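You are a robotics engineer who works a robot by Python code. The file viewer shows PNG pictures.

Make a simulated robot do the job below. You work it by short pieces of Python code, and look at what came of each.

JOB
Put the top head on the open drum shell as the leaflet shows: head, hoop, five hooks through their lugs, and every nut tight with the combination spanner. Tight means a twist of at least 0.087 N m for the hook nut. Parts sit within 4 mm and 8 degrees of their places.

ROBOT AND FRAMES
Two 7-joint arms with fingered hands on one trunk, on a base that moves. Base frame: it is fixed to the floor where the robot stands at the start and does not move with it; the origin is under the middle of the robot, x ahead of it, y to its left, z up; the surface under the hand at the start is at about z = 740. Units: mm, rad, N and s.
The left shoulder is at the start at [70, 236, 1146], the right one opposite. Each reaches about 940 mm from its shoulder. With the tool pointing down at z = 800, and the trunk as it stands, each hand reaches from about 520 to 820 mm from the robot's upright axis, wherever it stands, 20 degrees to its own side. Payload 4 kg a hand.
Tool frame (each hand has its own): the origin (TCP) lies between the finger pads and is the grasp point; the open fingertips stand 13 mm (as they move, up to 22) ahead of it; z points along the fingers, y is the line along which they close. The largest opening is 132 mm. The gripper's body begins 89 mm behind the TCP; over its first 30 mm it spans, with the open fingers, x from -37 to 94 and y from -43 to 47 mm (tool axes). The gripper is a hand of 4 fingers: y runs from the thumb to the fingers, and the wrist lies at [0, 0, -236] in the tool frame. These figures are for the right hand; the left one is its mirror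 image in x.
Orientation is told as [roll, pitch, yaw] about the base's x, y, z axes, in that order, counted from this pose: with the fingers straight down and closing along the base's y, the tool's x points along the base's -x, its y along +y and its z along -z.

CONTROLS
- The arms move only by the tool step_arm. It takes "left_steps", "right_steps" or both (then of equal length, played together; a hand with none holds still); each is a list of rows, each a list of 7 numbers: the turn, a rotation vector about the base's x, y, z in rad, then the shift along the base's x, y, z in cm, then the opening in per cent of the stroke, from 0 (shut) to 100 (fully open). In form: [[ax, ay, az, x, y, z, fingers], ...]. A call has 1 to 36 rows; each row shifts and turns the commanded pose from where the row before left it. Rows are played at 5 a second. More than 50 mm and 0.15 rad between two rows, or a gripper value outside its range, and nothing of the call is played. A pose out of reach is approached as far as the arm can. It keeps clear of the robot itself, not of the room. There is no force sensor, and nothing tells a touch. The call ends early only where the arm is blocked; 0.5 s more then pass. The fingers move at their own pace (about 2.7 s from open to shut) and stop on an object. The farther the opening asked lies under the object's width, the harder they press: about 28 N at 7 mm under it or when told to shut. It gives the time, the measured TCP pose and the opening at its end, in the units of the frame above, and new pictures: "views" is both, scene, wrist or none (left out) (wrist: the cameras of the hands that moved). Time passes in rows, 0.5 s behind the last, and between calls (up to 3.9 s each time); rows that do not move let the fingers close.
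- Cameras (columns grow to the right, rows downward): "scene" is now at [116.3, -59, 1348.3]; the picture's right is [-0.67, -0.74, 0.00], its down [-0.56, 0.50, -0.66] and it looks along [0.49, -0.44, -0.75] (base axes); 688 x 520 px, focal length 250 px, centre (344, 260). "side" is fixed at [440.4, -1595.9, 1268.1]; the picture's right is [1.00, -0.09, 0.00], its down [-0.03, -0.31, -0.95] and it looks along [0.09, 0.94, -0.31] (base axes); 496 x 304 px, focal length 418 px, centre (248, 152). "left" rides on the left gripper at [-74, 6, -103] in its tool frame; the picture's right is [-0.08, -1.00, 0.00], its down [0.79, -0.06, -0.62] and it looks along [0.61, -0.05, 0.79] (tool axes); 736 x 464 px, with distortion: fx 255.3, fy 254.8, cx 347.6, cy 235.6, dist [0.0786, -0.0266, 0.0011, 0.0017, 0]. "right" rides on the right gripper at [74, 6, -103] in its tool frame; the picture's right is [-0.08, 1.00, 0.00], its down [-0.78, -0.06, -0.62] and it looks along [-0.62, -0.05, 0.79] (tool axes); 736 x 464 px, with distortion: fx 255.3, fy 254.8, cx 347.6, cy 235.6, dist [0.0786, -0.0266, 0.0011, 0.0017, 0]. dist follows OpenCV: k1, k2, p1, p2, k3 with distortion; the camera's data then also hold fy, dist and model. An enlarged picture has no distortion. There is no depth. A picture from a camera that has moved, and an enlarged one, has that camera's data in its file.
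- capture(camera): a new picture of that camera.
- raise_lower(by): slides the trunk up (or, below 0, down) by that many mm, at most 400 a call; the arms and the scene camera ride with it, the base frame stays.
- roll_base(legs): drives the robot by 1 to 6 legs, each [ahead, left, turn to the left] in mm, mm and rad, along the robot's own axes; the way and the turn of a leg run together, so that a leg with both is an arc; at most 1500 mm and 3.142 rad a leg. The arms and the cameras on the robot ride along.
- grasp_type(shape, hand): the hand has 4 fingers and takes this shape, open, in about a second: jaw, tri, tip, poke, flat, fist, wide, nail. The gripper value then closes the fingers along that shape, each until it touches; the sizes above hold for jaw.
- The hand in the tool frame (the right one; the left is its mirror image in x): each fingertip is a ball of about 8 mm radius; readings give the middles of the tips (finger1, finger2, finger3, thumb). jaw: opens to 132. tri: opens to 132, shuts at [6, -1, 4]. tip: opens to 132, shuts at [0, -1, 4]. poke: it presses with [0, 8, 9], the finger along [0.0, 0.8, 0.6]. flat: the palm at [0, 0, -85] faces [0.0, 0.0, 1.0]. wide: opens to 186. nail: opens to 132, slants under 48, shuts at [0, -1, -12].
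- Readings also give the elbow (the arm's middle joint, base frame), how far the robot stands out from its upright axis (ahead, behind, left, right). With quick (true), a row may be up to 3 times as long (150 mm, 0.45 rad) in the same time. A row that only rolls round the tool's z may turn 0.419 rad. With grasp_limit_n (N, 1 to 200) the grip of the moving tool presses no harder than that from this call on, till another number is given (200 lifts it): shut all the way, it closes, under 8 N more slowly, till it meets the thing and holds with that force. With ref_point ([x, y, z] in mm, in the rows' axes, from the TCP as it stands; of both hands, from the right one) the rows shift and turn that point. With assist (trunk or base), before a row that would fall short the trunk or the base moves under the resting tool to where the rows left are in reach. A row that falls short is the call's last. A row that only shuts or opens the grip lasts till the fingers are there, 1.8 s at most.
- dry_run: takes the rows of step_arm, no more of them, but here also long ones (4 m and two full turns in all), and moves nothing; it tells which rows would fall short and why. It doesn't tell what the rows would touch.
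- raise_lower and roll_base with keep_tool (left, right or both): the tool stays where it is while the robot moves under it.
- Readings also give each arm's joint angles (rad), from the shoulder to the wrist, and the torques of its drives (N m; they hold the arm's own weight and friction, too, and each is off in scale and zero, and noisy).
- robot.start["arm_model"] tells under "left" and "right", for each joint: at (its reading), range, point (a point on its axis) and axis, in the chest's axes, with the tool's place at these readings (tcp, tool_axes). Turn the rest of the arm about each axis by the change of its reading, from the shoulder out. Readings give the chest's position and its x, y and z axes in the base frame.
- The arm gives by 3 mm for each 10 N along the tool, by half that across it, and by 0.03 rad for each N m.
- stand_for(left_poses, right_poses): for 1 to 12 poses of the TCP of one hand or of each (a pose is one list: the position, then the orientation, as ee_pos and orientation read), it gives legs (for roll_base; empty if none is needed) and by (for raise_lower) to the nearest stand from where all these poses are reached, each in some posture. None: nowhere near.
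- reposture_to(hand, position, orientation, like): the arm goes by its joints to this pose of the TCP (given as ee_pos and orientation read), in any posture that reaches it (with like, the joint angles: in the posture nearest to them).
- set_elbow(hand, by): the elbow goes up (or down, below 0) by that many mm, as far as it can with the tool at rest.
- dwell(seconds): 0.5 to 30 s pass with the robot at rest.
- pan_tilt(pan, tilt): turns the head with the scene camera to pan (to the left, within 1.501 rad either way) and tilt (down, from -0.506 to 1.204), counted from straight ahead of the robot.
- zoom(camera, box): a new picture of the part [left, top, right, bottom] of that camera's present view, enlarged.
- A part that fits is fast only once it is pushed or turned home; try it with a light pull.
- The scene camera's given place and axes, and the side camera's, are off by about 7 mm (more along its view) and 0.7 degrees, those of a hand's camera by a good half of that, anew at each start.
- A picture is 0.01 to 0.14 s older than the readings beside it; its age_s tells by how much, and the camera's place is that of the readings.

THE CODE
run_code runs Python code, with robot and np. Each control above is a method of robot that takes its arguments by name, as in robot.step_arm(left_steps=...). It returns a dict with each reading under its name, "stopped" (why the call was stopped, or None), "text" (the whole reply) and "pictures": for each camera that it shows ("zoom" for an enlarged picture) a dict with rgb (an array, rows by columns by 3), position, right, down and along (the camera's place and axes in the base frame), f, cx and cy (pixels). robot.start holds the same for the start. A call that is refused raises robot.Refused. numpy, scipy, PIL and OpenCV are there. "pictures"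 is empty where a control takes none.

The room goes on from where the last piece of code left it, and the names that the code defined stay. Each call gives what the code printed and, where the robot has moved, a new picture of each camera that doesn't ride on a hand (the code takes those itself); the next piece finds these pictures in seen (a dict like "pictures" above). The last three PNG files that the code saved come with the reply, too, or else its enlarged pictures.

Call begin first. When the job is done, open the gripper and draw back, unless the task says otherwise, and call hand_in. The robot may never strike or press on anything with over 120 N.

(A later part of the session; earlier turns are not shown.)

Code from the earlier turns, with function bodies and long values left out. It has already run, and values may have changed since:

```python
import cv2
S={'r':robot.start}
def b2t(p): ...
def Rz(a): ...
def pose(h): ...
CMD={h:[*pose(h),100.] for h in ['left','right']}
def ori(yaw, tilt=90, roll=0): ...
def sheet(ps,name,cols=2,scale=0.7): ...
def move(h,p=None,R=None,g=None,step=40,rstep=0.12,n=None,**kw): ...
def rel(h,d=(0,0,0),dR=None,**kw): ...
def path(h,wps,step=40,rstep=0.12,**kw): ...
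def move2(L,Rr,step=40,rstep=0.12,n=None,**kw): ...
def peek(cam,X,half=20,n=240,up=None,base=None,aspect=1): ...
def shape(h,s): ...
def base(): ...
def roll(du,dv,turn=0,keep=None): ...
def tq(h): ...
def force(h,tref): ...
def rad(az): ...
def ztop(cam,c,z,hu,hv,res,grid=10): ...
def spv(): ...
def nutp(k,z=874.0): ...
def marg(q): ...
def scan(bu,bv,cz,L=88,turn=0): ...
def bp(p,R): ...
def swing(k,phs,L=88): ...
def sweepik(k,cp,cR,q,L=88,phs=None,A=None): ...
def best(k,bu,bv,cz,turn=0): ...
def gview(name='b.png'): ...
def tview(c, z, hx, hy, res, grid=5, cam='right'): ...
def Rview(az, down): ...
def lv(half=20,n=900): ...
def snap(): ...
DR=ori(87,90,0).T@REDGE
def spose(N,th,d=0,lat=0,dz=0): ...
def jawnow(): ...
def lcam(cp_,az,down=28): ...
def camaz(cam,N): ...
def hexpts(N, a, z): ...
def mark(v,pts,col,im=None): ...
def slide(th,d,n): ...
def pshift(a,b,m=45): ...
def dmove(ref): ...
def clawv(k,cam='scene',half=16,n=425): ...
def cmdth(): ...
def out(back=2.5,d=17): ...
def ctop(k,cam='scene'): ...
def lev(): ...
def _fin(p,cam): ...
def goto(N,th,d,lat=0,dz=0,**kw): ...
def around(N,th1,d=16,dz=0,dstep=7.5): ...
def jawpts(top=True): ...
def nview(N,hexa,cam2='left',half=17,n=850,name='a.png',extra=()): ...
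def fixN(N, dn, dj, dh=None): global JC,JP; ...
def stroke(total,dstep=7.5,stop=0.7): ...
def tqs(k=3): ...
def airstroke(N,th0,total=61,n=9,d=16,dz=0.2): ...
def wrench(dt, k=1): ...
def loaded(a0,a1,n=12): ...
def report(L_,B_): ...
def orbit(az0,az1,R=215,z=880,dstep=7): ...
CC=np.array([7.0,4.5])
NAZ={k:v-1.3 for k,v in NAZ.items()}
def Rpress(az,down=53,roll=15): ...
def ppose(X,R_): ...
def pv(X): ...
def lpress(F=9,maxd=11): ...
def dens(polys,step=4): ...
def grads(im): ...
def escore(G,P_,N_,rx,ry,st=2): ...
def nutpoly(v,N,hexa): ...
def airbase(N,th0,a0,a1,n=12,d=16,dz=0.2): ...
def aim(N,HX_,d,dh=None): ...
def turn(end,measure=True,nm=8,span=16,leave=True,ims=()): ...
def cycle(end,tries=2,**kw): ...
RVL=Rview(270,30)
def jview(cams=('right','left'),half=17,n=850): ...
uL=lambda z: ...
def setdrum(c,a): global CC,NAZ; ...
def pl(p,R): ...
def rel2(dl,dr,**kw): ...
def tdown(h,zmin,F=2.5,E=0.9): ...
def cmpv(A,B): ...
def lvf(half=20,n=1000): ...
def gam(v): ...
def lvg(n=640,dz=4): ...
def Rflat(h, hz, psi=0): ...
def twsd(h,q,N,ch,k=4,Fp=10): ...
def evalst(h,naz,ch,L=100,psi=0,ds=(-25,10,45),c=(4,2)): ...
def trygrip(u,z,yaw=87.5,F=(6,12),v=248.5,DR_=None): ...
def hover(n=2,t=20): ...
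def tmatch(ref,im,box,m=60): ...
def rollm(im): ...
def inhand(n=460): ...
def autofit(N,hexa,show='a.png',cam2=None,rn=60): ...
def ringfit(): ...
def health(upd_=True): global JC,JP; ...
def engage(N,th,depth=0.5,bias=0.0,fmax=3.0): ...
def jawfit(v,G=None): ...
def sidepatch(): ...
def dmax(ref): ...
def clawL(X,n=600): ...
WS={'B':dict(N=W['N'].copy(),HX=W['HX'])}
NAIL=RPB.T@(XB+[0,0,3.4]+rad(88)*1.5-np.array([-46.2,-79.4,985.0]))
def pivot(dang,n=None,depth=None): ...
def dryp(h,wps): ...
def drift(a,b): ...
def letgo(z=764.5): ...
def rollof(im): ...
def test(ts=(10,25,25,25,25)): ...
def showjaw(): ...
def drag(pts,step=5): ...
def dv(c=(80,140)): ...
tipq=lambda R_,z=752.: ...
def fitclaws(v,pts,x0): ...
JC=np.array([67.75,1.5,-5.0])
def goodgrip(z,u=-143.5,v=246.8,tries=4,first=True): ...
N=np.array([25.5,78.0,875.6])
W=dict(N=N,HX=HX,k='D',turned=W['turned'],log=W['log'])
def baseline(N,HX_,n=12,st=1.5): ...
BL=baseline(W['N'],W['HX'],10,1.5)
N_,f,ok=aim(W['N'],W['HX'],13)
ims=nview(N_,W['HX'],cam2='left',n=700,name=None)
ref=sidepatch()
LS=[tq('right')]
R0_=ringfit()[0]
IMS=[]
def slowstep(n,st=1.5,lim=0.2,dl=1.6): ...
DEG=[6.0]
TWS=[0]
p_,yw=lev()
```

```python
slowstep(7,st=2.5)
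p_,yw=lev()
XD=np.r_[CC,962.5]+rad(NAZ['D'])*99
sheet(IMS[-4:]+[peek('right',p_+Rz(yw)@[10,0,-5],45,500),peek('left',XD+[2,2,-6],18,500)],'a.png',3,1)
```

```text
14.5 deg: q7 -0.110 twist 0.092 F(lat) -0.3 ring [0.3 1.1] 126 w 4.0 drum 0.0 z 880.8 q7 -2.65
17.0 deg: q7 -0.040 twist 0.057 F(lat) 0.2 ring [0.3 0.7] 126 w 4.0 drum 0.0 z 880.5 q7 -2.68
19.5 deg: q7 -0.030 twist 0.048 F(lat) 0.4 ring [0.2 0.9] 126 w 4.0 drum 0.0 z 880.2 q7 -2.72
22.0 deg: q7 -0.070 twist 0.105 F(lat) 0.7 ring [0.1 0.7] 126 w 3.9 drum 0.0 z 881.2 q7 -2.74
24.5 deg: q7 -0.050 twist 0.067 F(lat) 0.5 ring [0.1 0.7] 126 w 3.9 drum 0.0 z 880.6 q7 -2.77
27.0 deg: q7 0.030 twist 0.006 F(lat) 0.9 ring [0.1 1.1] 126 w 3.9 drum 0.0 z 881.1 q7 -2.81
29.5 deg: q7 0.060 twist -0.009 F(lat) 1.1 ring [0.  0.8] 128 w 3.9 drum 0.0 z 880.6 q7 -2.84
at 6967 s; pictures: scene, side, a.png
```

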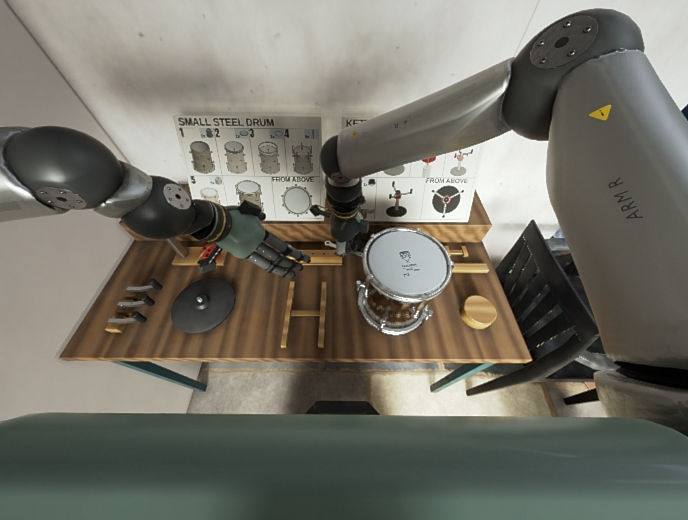

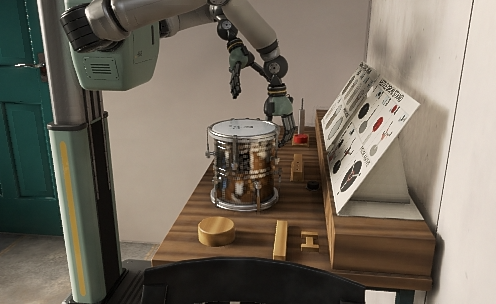

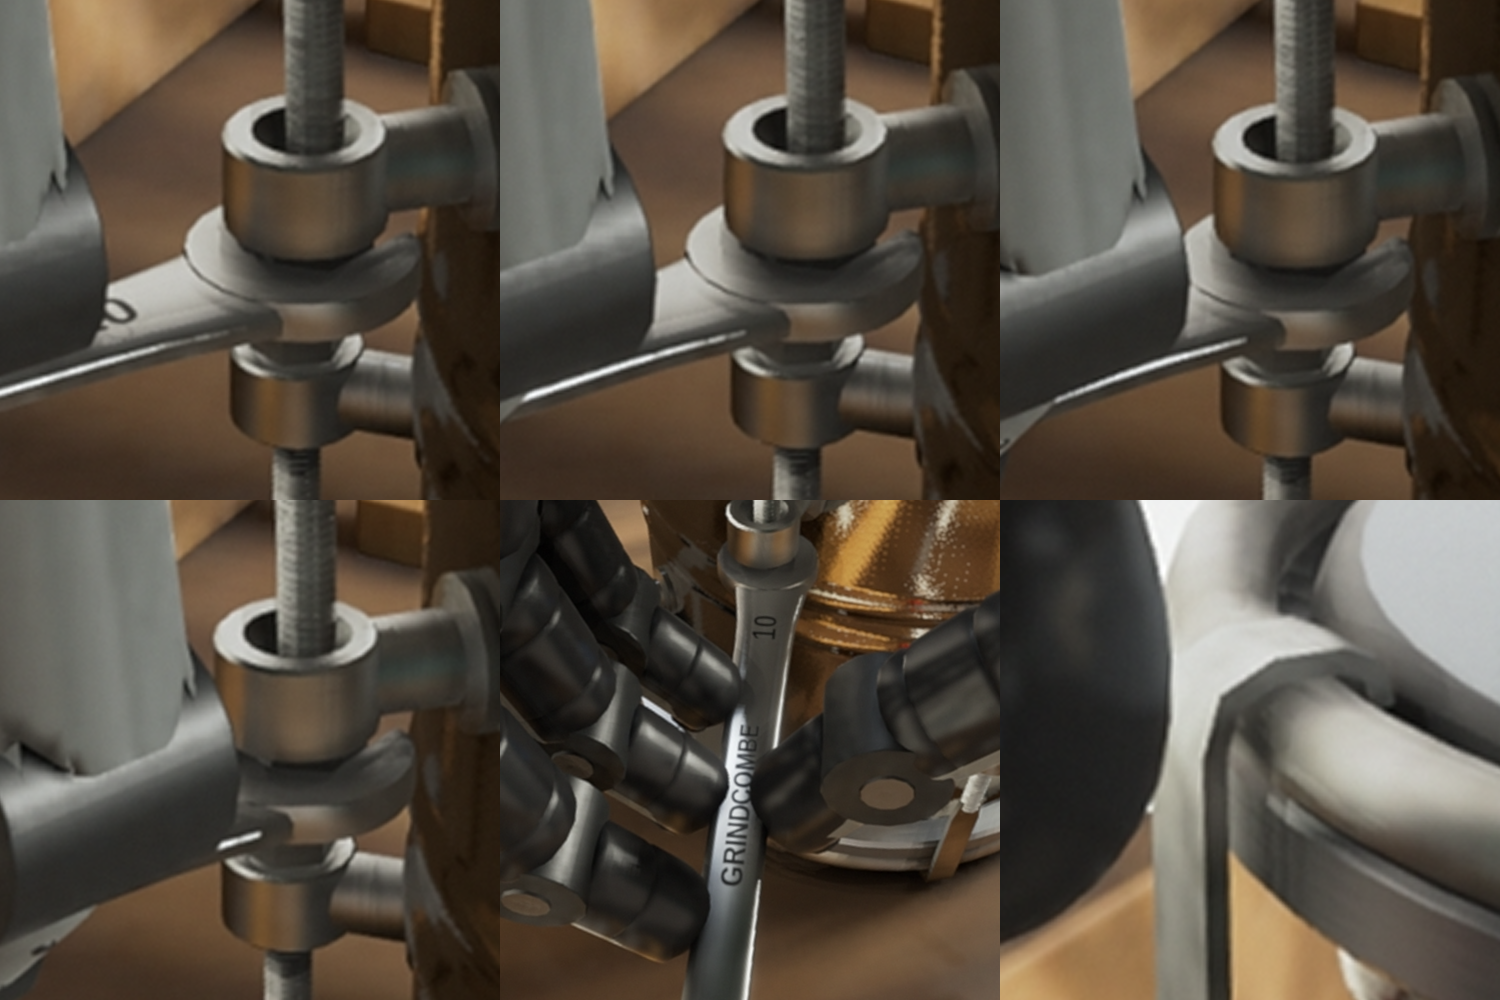

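```python
W['turned']['D']+=26
out(d=15.5); W['HX']=55.3+29.5-2.5-60
around(W['N'],W['HX']+180,d=17); health()
N_,f,ok=aim(W['N'],W['HX'],16)
sheet([cv2.resize(f['im'],(600,600)),peek('left',XD+[2,2,-6],18,600),cv2.resize(ctop('D'),(600,600))],'a.png',3,1); print(camaz('left',XD))
```

```text
right pos [108.3  91.8 881.1] rpy [   5.    -0.1 -173.2] w 3.9 | err [ 1.5 -0.1 -0.8] [ 0.   0.1 -0.1] g 0 q [ 1.79  0.   -2.19  1.13 -1.17  0.41 -2.13] t 6971.5
GRIP slip -1.0 (r 132 s 1.34) JC [66.8  2.8 -7.5] roll -0.8 (s 0.74) w 3.9
fit jaw (0, 0) 0.89/0.27 roll -1.0 nut (32, 12) 1.05/0.28 da -3
dN [0.5 1.4 0. ] dJ [0. 0. 0.] JC [66.8  2.8 -7.5] -> jaw rel nut [-15.    1.1   0. ]
117.36611204327613
at 6972 s; pictures: scene, side, a.png
```

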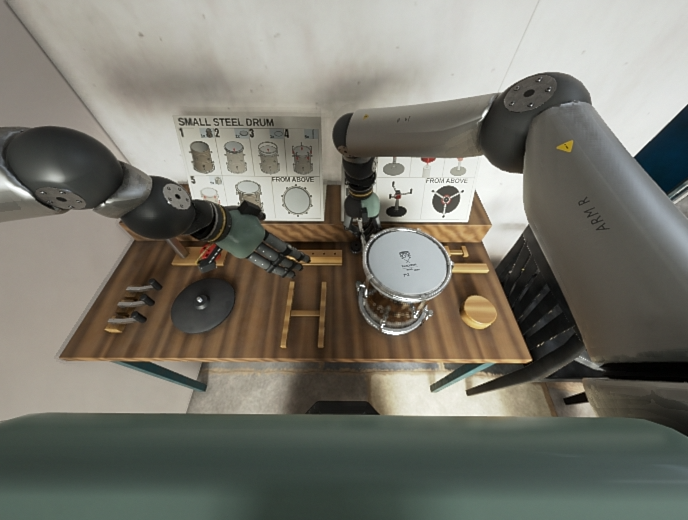

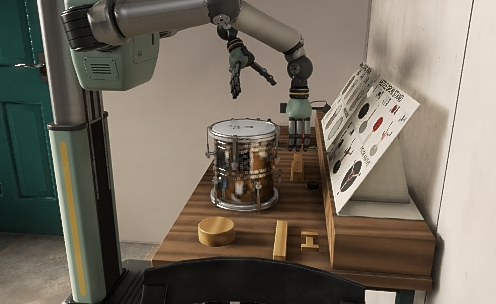

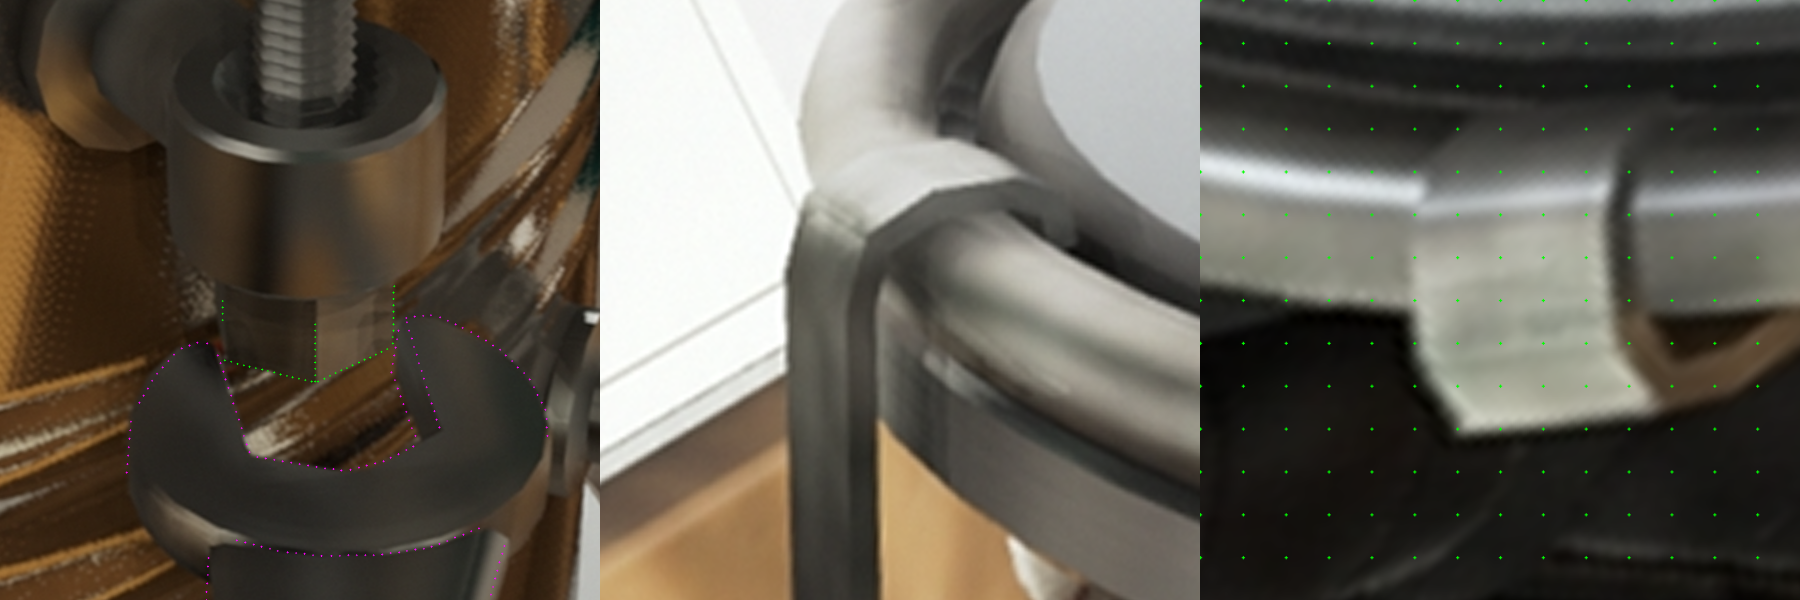

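```python
W['HX']=20.0; WS['D']=dict(N=W['N'].copy(),HX=W['HX'])
def torails():
    move2(([-80,470,1000],Rpress(-70)),(CMD['right'][0]+[8,25,0],None),q=True)
    path('right',[([80,200,880],ori(190,90,0)@DR,None,None),([10,250,875],ori(145,90,0)@DR,None,None)],step=35,q=True)
    move2(([-143,440,880],RVL),([-70,250,850],ori(100,90,0)@DR),q=True)
    move2(([-143,392,797],RVL),([-143.5,246.8,790],ori(89.7,90,0)@DR),q=True)
    move('right',[-143.5,246.8+(67-JC[0]),772],n=2,q=True); letgo(764.6)
torails(); a_=[lvg(640,0)]
move('right',[-141,250,815],ori(90,90,0)@DR,30,n=4)
vt=ztop('right',[-140,255],759,30,90,0.15); sheet([vt],'b.png',1,1)
sheet([ctop(k) for k in 'ABCDE'],'a.png',3,1)
```

```text
right pos [-140.1  249.1  813.9] rpy [ 5.2  0.1 90.2] w 36.8 | err [ 0.9 -0.9 -1.1] [-0.1  0.2  0.2] g 30 q [ 1.57 -0.12 -1.92  1.62 -1.21  0.07  0.16] t 6985.9
at 6986 s; pictures: scene, side, b.png, a.png
```

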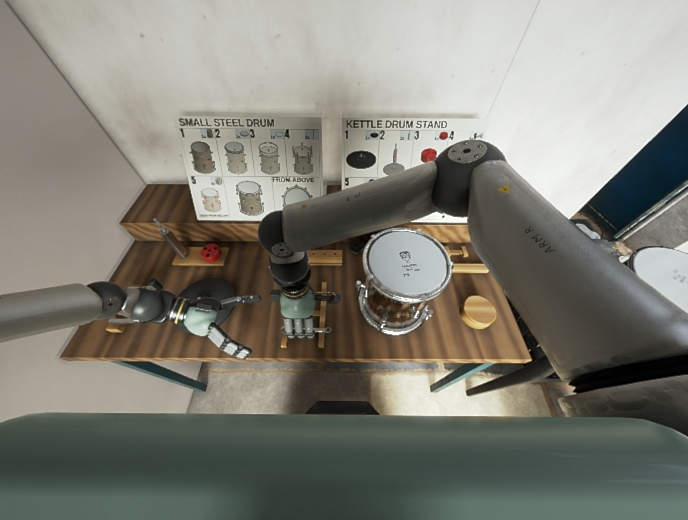

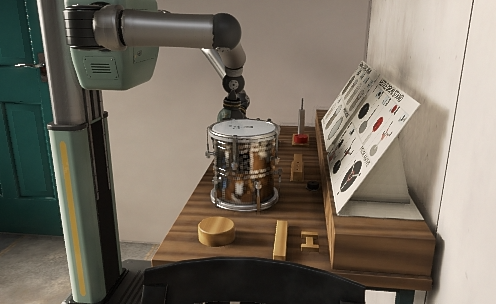

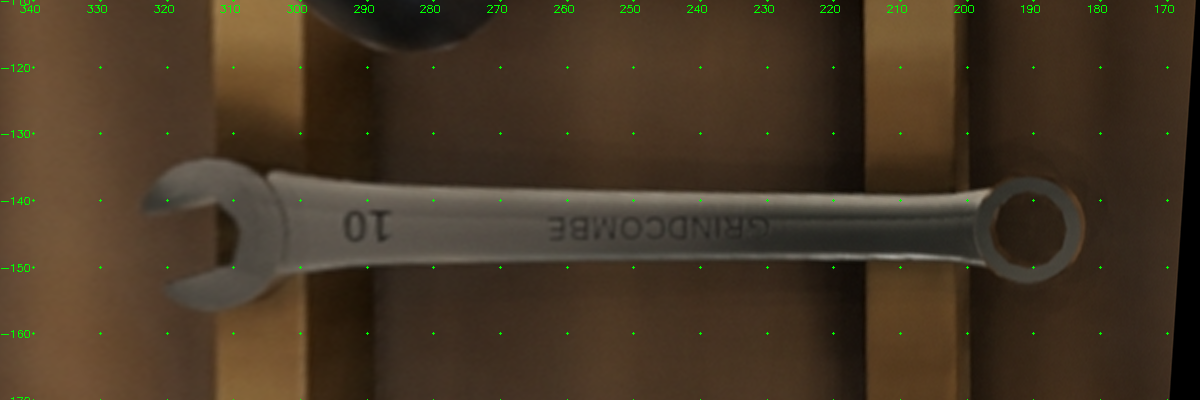

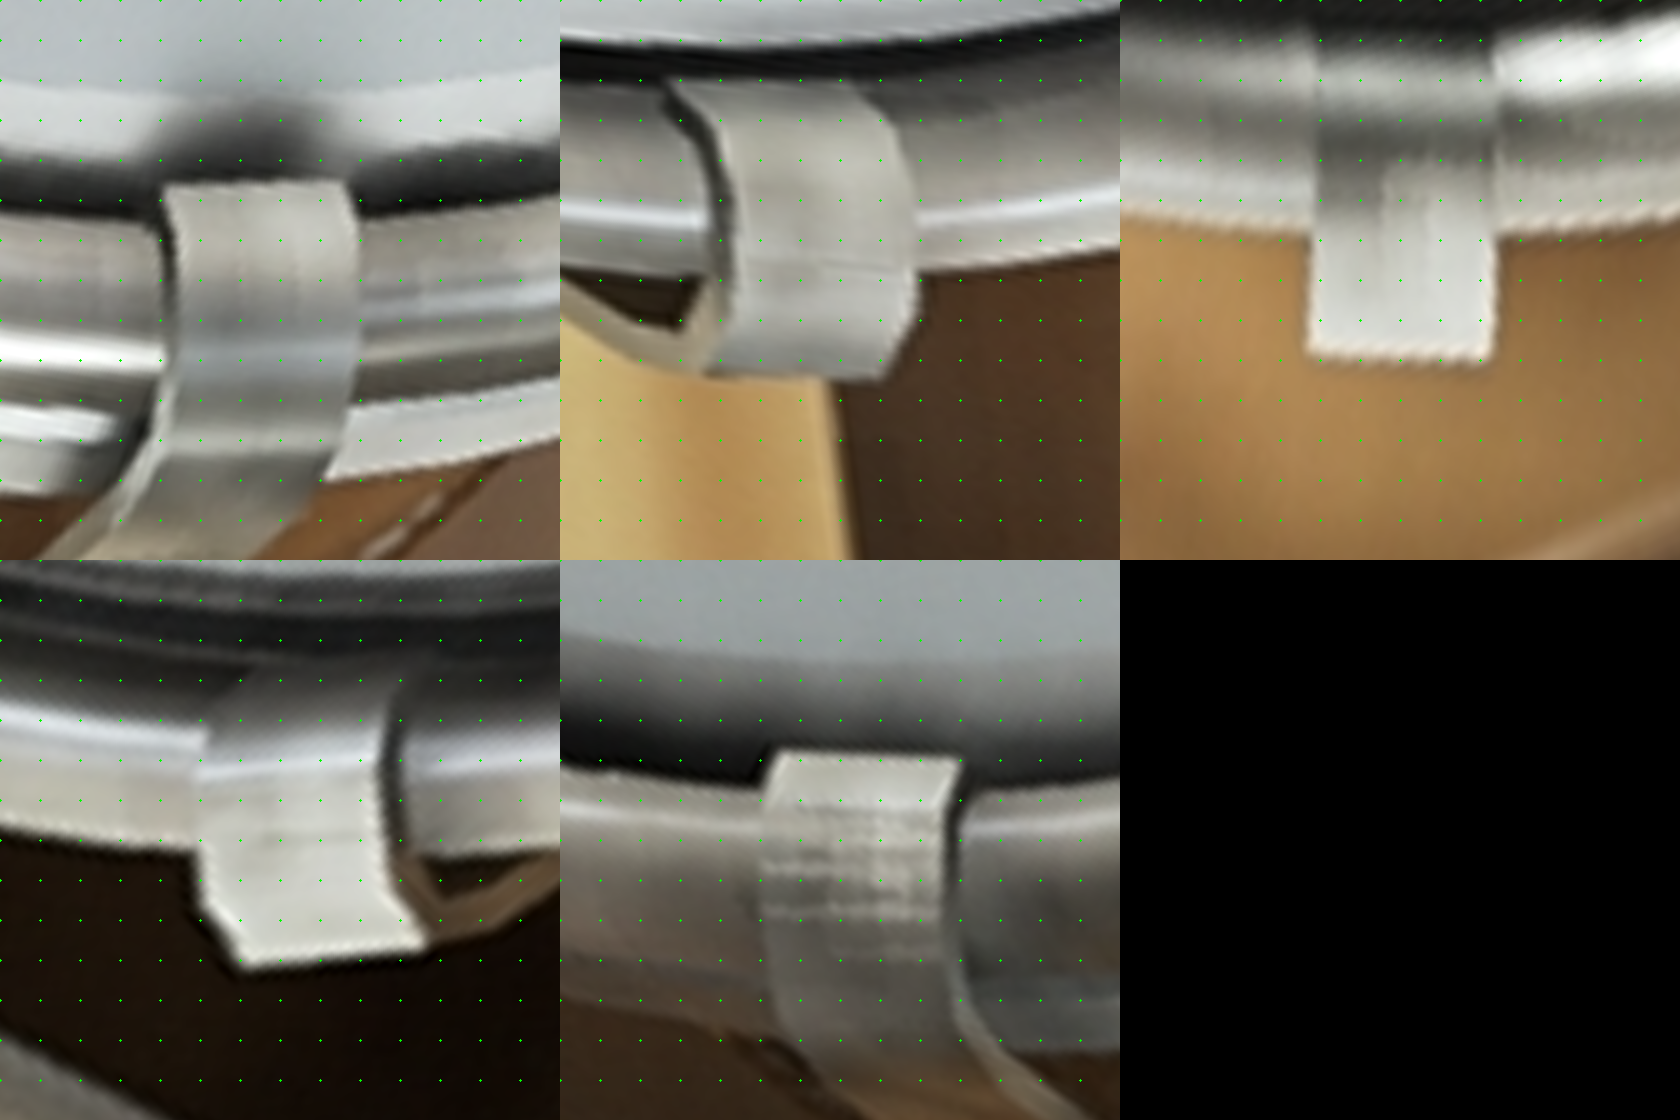

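```python
print({k:v for k,v in S['r'].items() if k not in('pictures','text') and not k.startswith(('left_','right_'))})
move2(([-143,440,880],RVL),([-130,250,870],ori(90,90,0)@DR),q=True); move('left',[-70,380,1010],Rpress(-50))
sheet([peek('side',[-400,100,150],450,900)],'a.png',1,1)
```

```text
{'stopped': None, 'time_s': 6985.9, "right joints allow a turn about the tool's z of": [2.793, -3.491], 'trunk travel left (down, up)': [-715.0, 225.0], 'robot x, y, heading': [117.4, -189.1, -0.22], 'stands out': [475.0, 288.0, 641.0, 297.0], 'chest position': [122.0, -189.0, 1235.5], 'chest axes': [[0.9754, -0.2205, -0.003], [0.2205, 0.9754, -0.0021], [0.0034, 0.0014, 1.0]], 'head pan, tilt': [-0.002, 0.948]}
left pos [ -69.5  379.7 1011.5] rpy [-11.5  35.4 111.4] w 131.6 | err [ 0.5 -0.3  1.5] [ 0.3 -0.3  0.2] g 100 q [ 1.69  1.49 -1.59  2.42 -0.98  0.02 -0.17] t 6989.9
at 6990 s; pictures: scene, side, a.png
```

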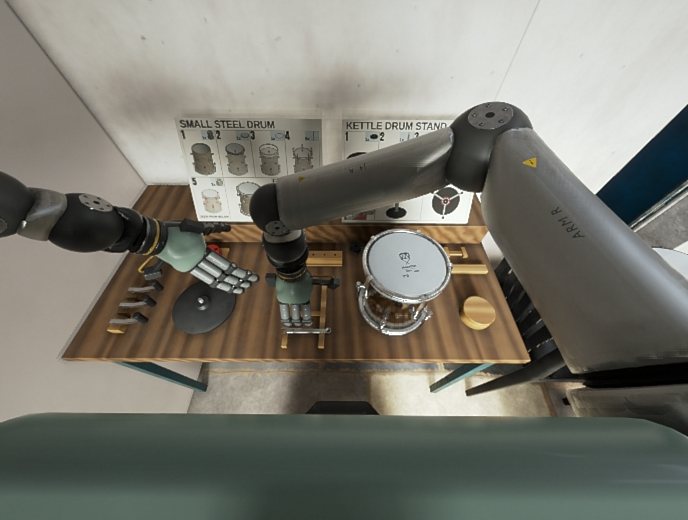

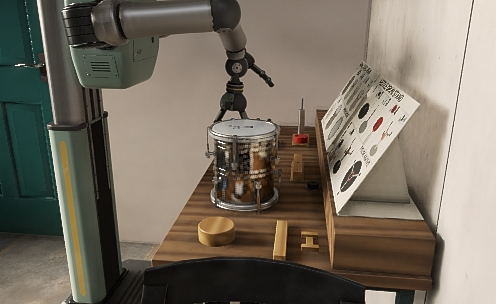

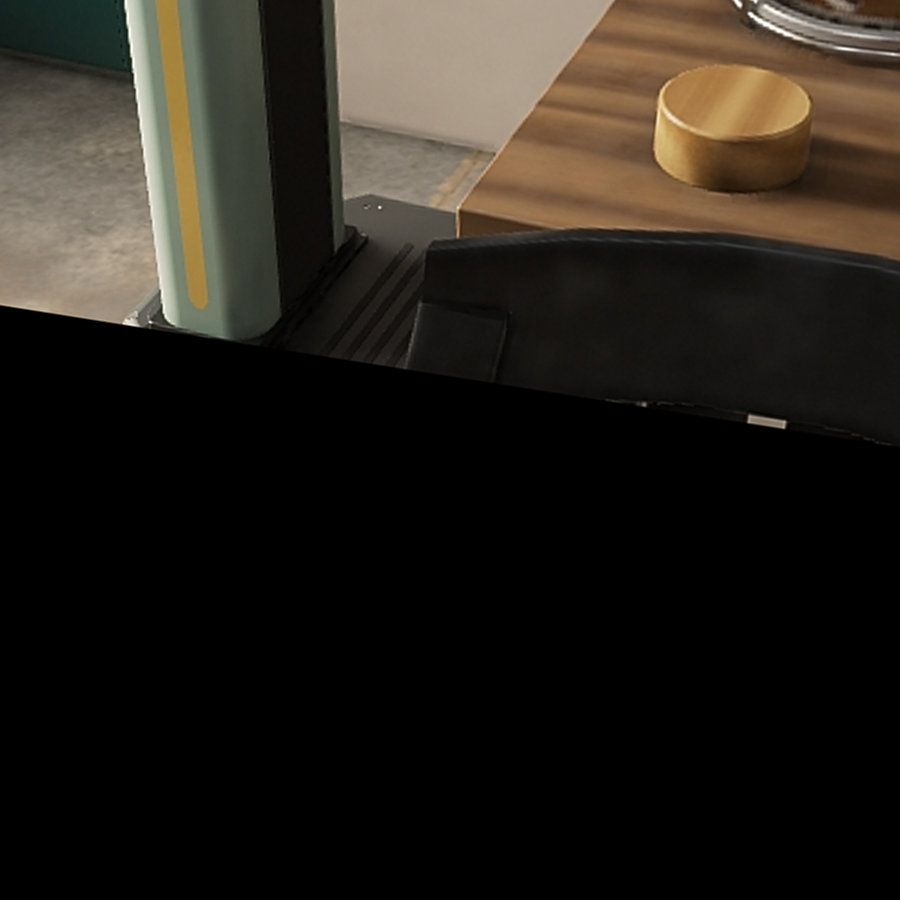

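```python
roll(-7,-140,32,keep='both')
shape('left','poke')
N=WS['D']['N']; print(N)
path('right',[([10,250,880],ori(150,90,0)@DR,5,None),([80,200,880],ori(200,90,0)@DR,5,None),(*spose(N,200,17),5,None)],step=35)
print(b2t(S['r']['right_elbow']))
XD=np.r_[CC,964.4]+rad(NAZ['D'])*99
for az in (20,30,40,50):
    R_=Rpress(az); p_=XD-R_@NAIL
    print(az,dryp('left',[([-60,200,1060],Rpress(-20)),(p_-60*R_[:,2]+[0,0,9],R_),(p_,R_)])[:200])
```

```text
base (array([-521.183,   49.72 ]), np.float64(-0.14323944878270595))
left pos [ -69.3  379.1 1010.8] rpy [-11.2  35.5 111.5] w 131.6 | err [0. 0. 0.] [0. 0. 0.] g 100 q [ 1.65  1.66 -1.55  2.26 -1.02  0.21 -0.46] t 6992.6
right pos [-129.1  249.9  869.8] rpy [ 5.2  0.1 90.2] w 36.8 | err [0. 0. 0.] [0. 0. 0.] g 30 q [ 1.68 -0.39 -1.89  1.29 -1.24  0.28  0.12] t 6992.6
[ 24.711  75.839 876.2  ]
Traceback (most recent call last):
  File "code709", line 4, in <module>
    path('right',[([10,250,880],ori(150,90,0)@DR,5,None),([80,200,880],ori(200,90,0)@DR,5,None),(*spose(N,200,17),5,None)],step=35)
    ~~~~^^^^^^^^^^^^^^^^^^^^^^^^^^^^^^^^^^^^^^^^^^^^^^^^^^^^^^^^^^^^^^^^^^^^^^^^^^^^^^^^^^^^^^^^^^^^^^^^^^^^^^^^^^^^^^^^^^^^^^^^^^^
  File "code15", line 33, in path
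    return play({h:rows},{h:st},**kw)
  File "code15", line 13, in play
    raise Trouble('dry: '+d['text'][:500])
Trouble: dry: right hand would fall short: row 3, 4, 5, 6, 7, 8, 9 (row 3: joint 2, 5 at its end (1 is at the shoulder); short by 8.0 mm and 0.052 rad; another posture of the arm reaches the last pose; with assist the robot looks for a place from which the rows are in reach)
right fingertips at the last pose, as now bent (base frame): [[734.0, -415.0, 879.0], [711.0, -411.0, 879.0], [688.0, -409.0, 879.0], [719.0, -356.0, 876.0]]
at 6994 s; pictures: scene, side
```

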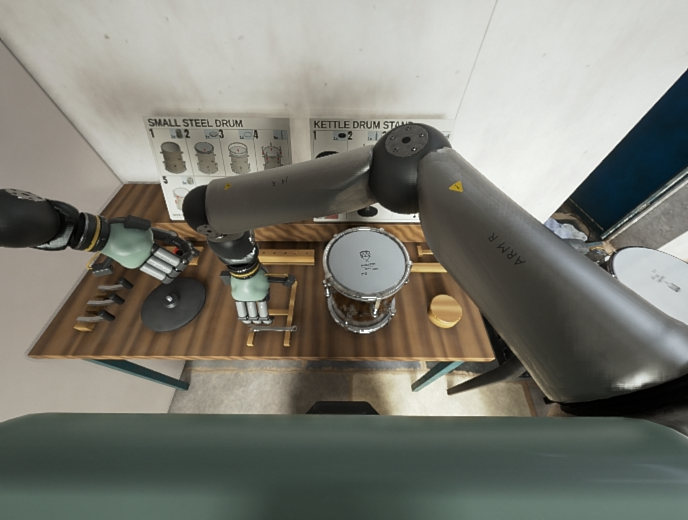

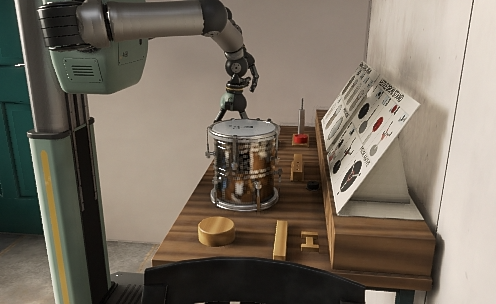

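```python
r=roll(0,0,32,keep='both'); print(r['text'][:200])
if base()[1]>25: r=roll(-4,-35,keep='both')
```

```text
base (array([-524.286,   52.091]), np.float64(31.999692858056477))
left pos [ -68.   379.9 1010.2] rpy [-11.1  35.8 111.9] w 0.0 | err [0. 0. 0.] [0. 0. 0.] g 100 q [ 1.66  0.74 -1.6   1.82 -0.95  0.26 -0.5 ] t 6999.1
right pos [-128.7  250.6  869.8] rpy [ 5.2  0.1 90.3] w 36.8 | err [0. 0. 0.] [0. 0. 0.] g 30 q [ 1.67  0.34 -1.87  1.88 -1.24  0.09  0.51] t 6999.1
time_s: 6999.1
left_ee_pos: [607.9, -62.5, 1010.2]
left_orientation: [-0.193, 0.624, 1.73]
left_grip_width: 0.0
left_shape: poke
left_fingertips: [[-23.6, 11.3, -33.2], [0.1, 11.2, -33.0], [22.5, 10.9
base (array([-526.625,   19.973]), np.float64(32.34346753513497))
left pos [ -68.   379.5 1010.6] rpy [-11.1  35.8 111.9] w 0.0 | err [0. 0. 0.] [0. 0. 0.] g 100 q [ 1.66  0.76 -1.61  1.74 -0.97  0.32 -0.59] t 7001.1
right pos [-128.8  250.4  869.5] rpy [ 5.2  0.1 90.3] w 36.8 | err [0. 0. 0.] [0. 0. 0.] g 30 q [ 1.67  0.25 -1.86  1.75 -1.25  0.12  0.47] t 7001.1
at 7001 s; pictures: scene, side
```

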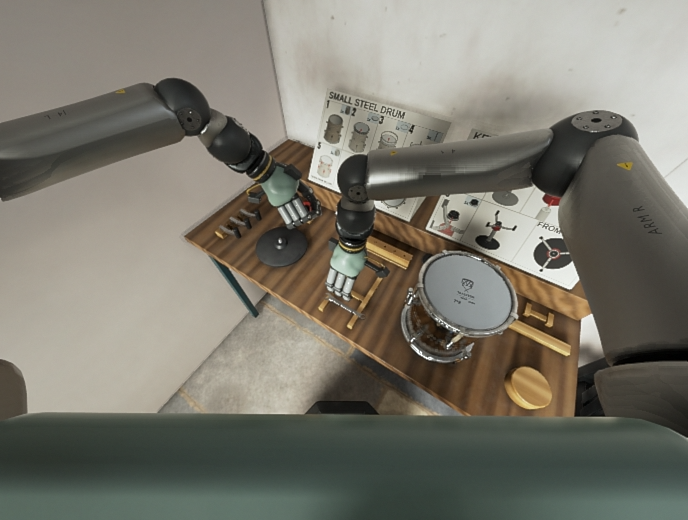

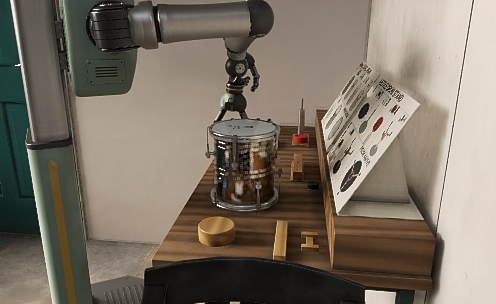

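```python
N=WS['D']['N']
path('right',[([10,250,880],ori(150,90,0)@DR,5,None),([80,200,880],ori(200,90,0)@DR,5,None),(*spose(N,200,17),5,None)],step=35)
print(b2t(S['r']['right_elbow']))
XD=np.r_[CC,964.4]+rad(NAZ['D'])*99
for az in (20,30,40,50):
    R_=Rpress(az); p_=XD-R_@NAIL
    print(az,dryp('left',[([-60,200,1060],Rpress(-10)),(p_-60*R_[:,2]+[0,0,9],R_),(p_,R_)])[:200])
```

```text
right pos [108.4  88.7 882.9] rpy [   5.     0.  -175.2] w 5.6 | err [ 1.4 -1.1 -0.8] [0.  0.  0.2] g 5 q [ 1.89  0.57 -2.25  1.54 -1.16  0.27 -1.74] t 7005.9
[  -2.071 -128.044 1315.   ]
20 left hand would fall short: row 9 (row 9: the arm would meet the robot's body; short by 12.0 mm and 0.052 rad; another posture of the arm reaches the last pose; with assist the robot looks for a place
30 left hand would fall short: row 9, 10 (row 9: the arm would meet the robot's body; short by 10.0 mm and 0.052 rad; no clear posture reaches the last pose from here; it does with the base -71.0 mm ahea
40 left hand would fall short: row 10, 11, 12 (row 10: the arm would meet the robot's body; short by 10.0 mm and 0.052 rad; no clear posture reaches the last pose from here; it does with the base -71.0 m
50 left hand would fall short: row 10, 11, 12, 13 (row 10: the arm would meet the robot's body; short by 8.0 mm and 0.052 rad; no clear posture reaches the last pose from here; it does with the base -71.
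at 7006 s; pictures: scene, side
```

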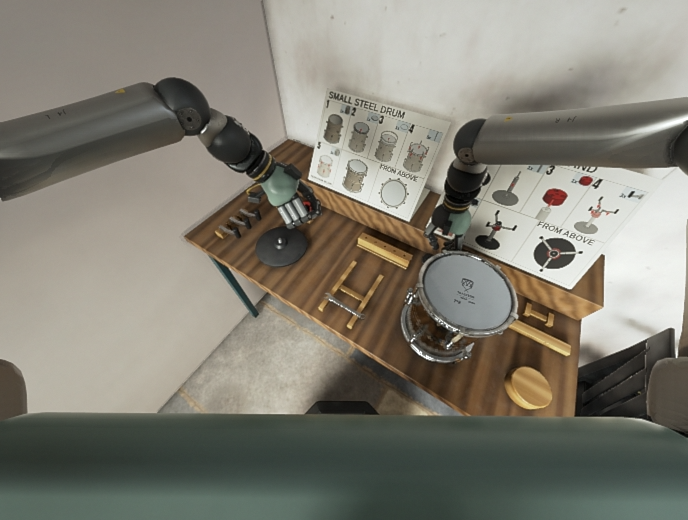

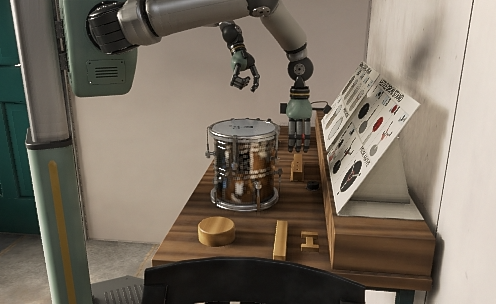

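```python
rel('right',[10,8,0],q=True)
roll(-28,-95,keep='both')
move('right',*spose(N,200,17)); print(b2t(S['r']['right_elbow']))
for az in (20,30,40,50):
    R_=Rpress(az); p_=XD-R_@NAIL
    print(az,dryp('left',[([-20,200,1040],Rpress(-10)),(p_-40*R_[:,2]+[0,0,9],R_),(p_,R_)])[:300])
```

```text
base (array([-551.649,  -78.83 ]), np.float64(32.05698863756956))
left pos [ -68.6  379.2 1010.9] rpy [-11.1  35.8 111.9] w 0.0 | err [0. 0. 0.] [0. 0. 0.] g 100 q [ 1.7   0.71 -1.69  1.38 -1.03  0.52 -0.85] t 7009.4
right pos [117.2  97.4 882.4] rpy [   5.     0.  -175.1] w 5.6 | err [0. 0. 0.] [0. 0. 0.] g 5 q [ 1.78  0.22 -2.27  1.03 -1.18  0.48 -1.85] t 7009.4
right pos [106.8  89.4 885.2] rpy [   4.9    0.2 -175.2] w 5.6 | err [-0.2 -0.4  1.5] [ 0.1 -0.2  0.2] g 5 q [ 1.8   0.27 -2.25  1.12 -1.18  0.43 -1.82] t 7010.0
[ -49.343 -116.33  1293.5  ]
20 every row is in reach
30 every row is in reach
40 left hand would fall short: row 12 (row 12: the arm would meet the other arm; short by 13.0 mm and 0.07 rad; another posture of the arm reaches the last pose; with assist the robot looks for a place from which the rows are in reach)
50 left hand would fall short: row 12, 13 (row 12: the arm would meet the other arm; short by 11.0 mm and 0.07 rad; another posture of the arm reaches the last pose; with assist the robot looks for a place from which the rows are in reach)
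at 7010 s; pictures: scene, side
```

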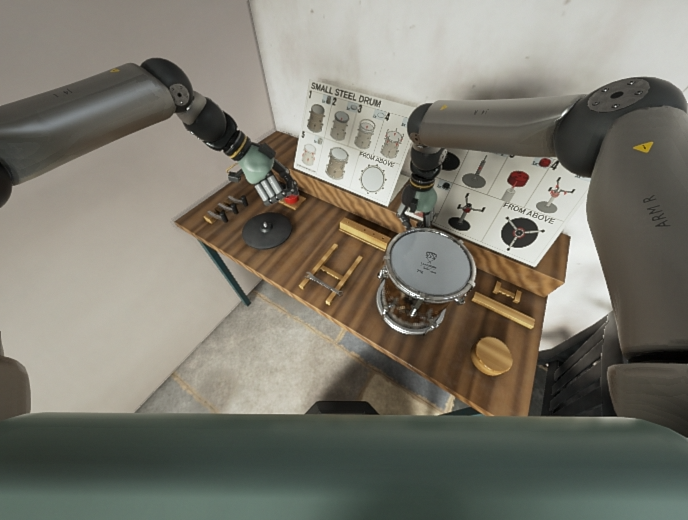

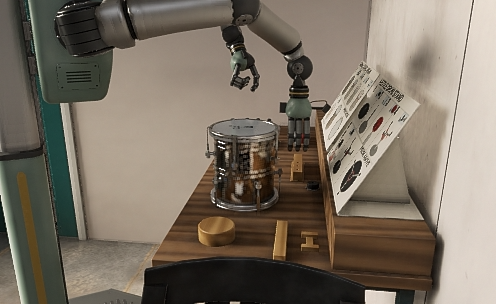

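```python
RPDD=Rpress(25); pT=XD+[0,0,9]-RPDD@NAIL
path('left',[([-20,200,1040],Rpress(-10),None,None),(pT-40*RPDD[:,2],RPDD,None,None),(pT,RPDD,None,4)])
for hx in (20,40,60,70,83):
    print(hx,dryp('right',[spose(N,200,0),spose(N,180+hx,0),spose(N,180+hx,17)])[:200])
pv(XD)
```

```text
left pos [ 19.4  72.8 990.6] rpy [ -11.1   35.3 -173.7] w 0.0 | err [-0.4  0.9  0. ] [-0.   0.2 -0.1] g 100 q [ 1.93 -0.27 -1.88  1.49 -1.24 -0.27  1.39] t 7014.2
20 every row is in reach
40 every row is in reach
60 every row is in reach
70 every row is in reach
83 every row is in reach
at 7014 s; pictures: scene, side, a.png
```

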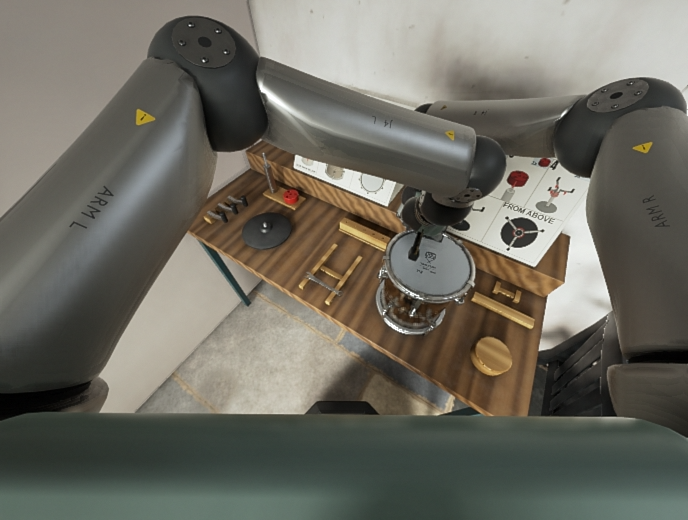

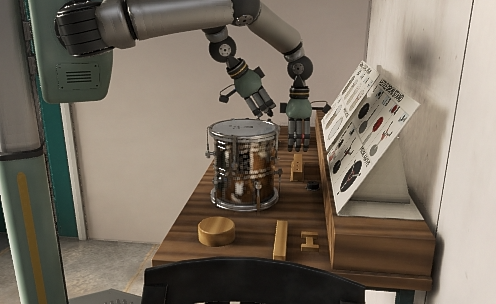

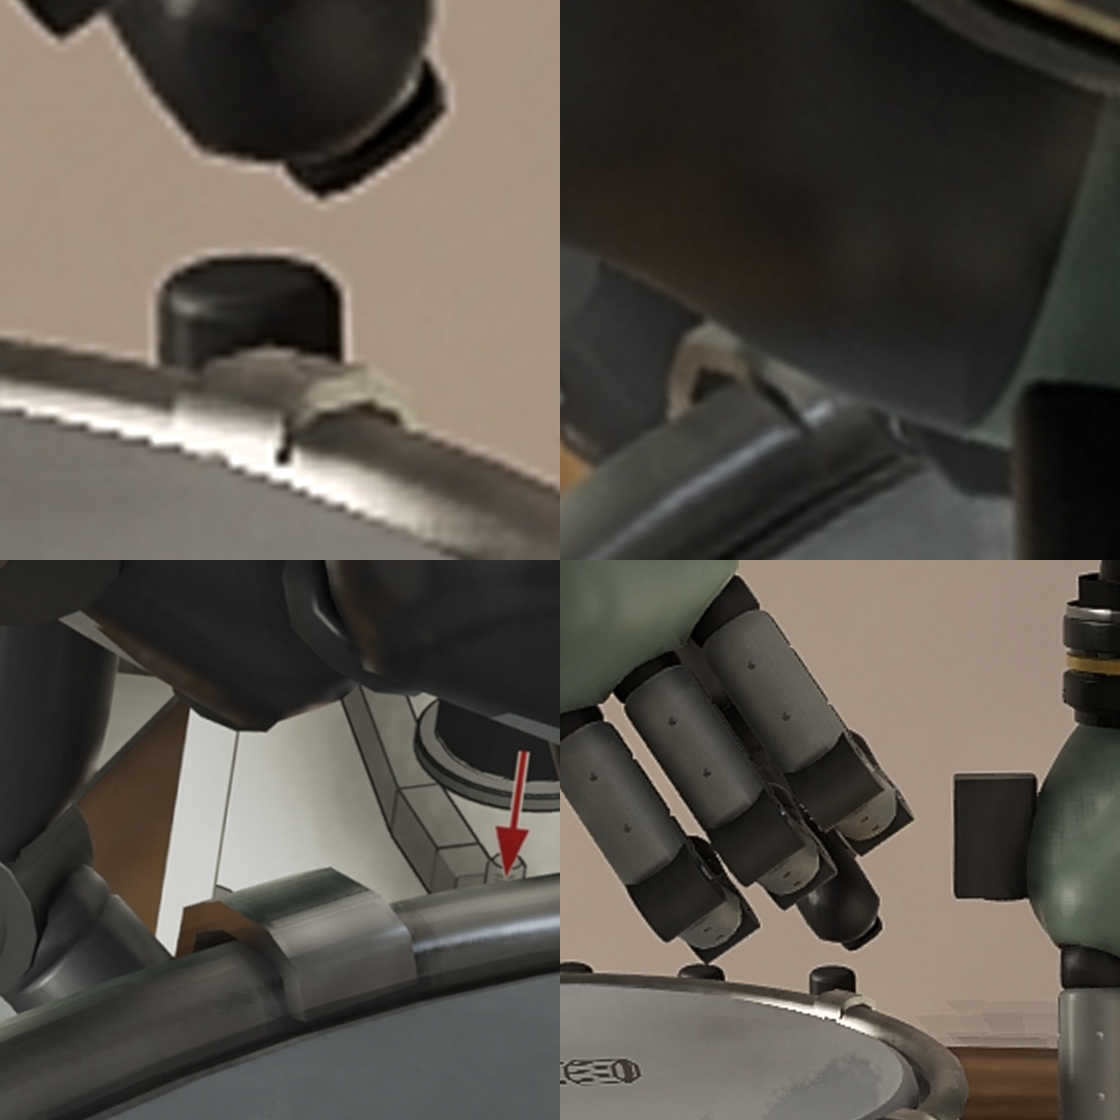

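```python
rel('left',[-1.4,-3.0,0],n=2,q=True); rel('left',[0,0,-4],n=2,q=True); c0=clawL(XD); lpress(10,10); c1=clawL(XD); PTD=CMD['left'][0].copy()
tL=tq('left'); a_=[c0,c1]
for hx in (21,55,70,83):
    if hx==21: goto(N,180+hx,1,n=5)
    else: around(N,180+hx,d=1,dstep=4)
    print(hx,force('left',tL).round(1)); a_.append(peek('side',XD+[0,0,30],40,600)['rgb'])
    if np.linalg.norm(force('left',tL)[:2])>3: break
a_.append(gam(peek('left',XD+[0,10,25],40,600))); a_.append(gam(peek('scene',XD+[0,10,30],60,600)))
goto(N,180+hx,17,n=3)
sheet(a_,'a.png',3,1)
```

```text
986.2 f 2.2 | 984.5 f -1.2 | 983.4 f 1.1 | 982.9 f 1.1 | 982.1 f 1.2 | 982.2 f 0.5 | 981.8 f 2.9 | 982.0 f 6.2 | 982.1 f 7.9 | 982.0 f 10.4 | 
21 [ 0.3 -0.9 -0.3]
right pos [ 73.7 121.5 883.3] rpy [   5.     0.  -140.3] w 5.6 | err [-1.2  0.  -0.4] [0.  0.  0.1] g 5 q [ 1.81  0.23 -2.23  1.22 -1.14  0.36 -2.28] t 7025.2
55 [ 0.3 -1.5  0.4]
right pos [ 60.  132.7 884.4] rpy [   5.     0.1 -125.6] w 5.6 | err [-1.5 -0.2  0.7] [ 0.1 -0.1 -0.2] g 5 q [ 1.84  0.21 -2.25  1.29 -1.09  0.35 -2.45] t 7026.4
70 [ 1.5 -0.8 -1.4]
right pos [ 45.4 138.5 883.3] rpy [   4.9    0.1 -112.7] w 5.6 | err [-2.2 -1.1 -0.4] [ 0.2  0.1 -0.3] g 5 q [ 1.87  0.21 -2.27  1.36 -1.04  0.33 -2.61] t 7027.6
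83 [ 0.4 -1.2 -0.2]
at 7029 s; pictures: scene, side, a.png
```

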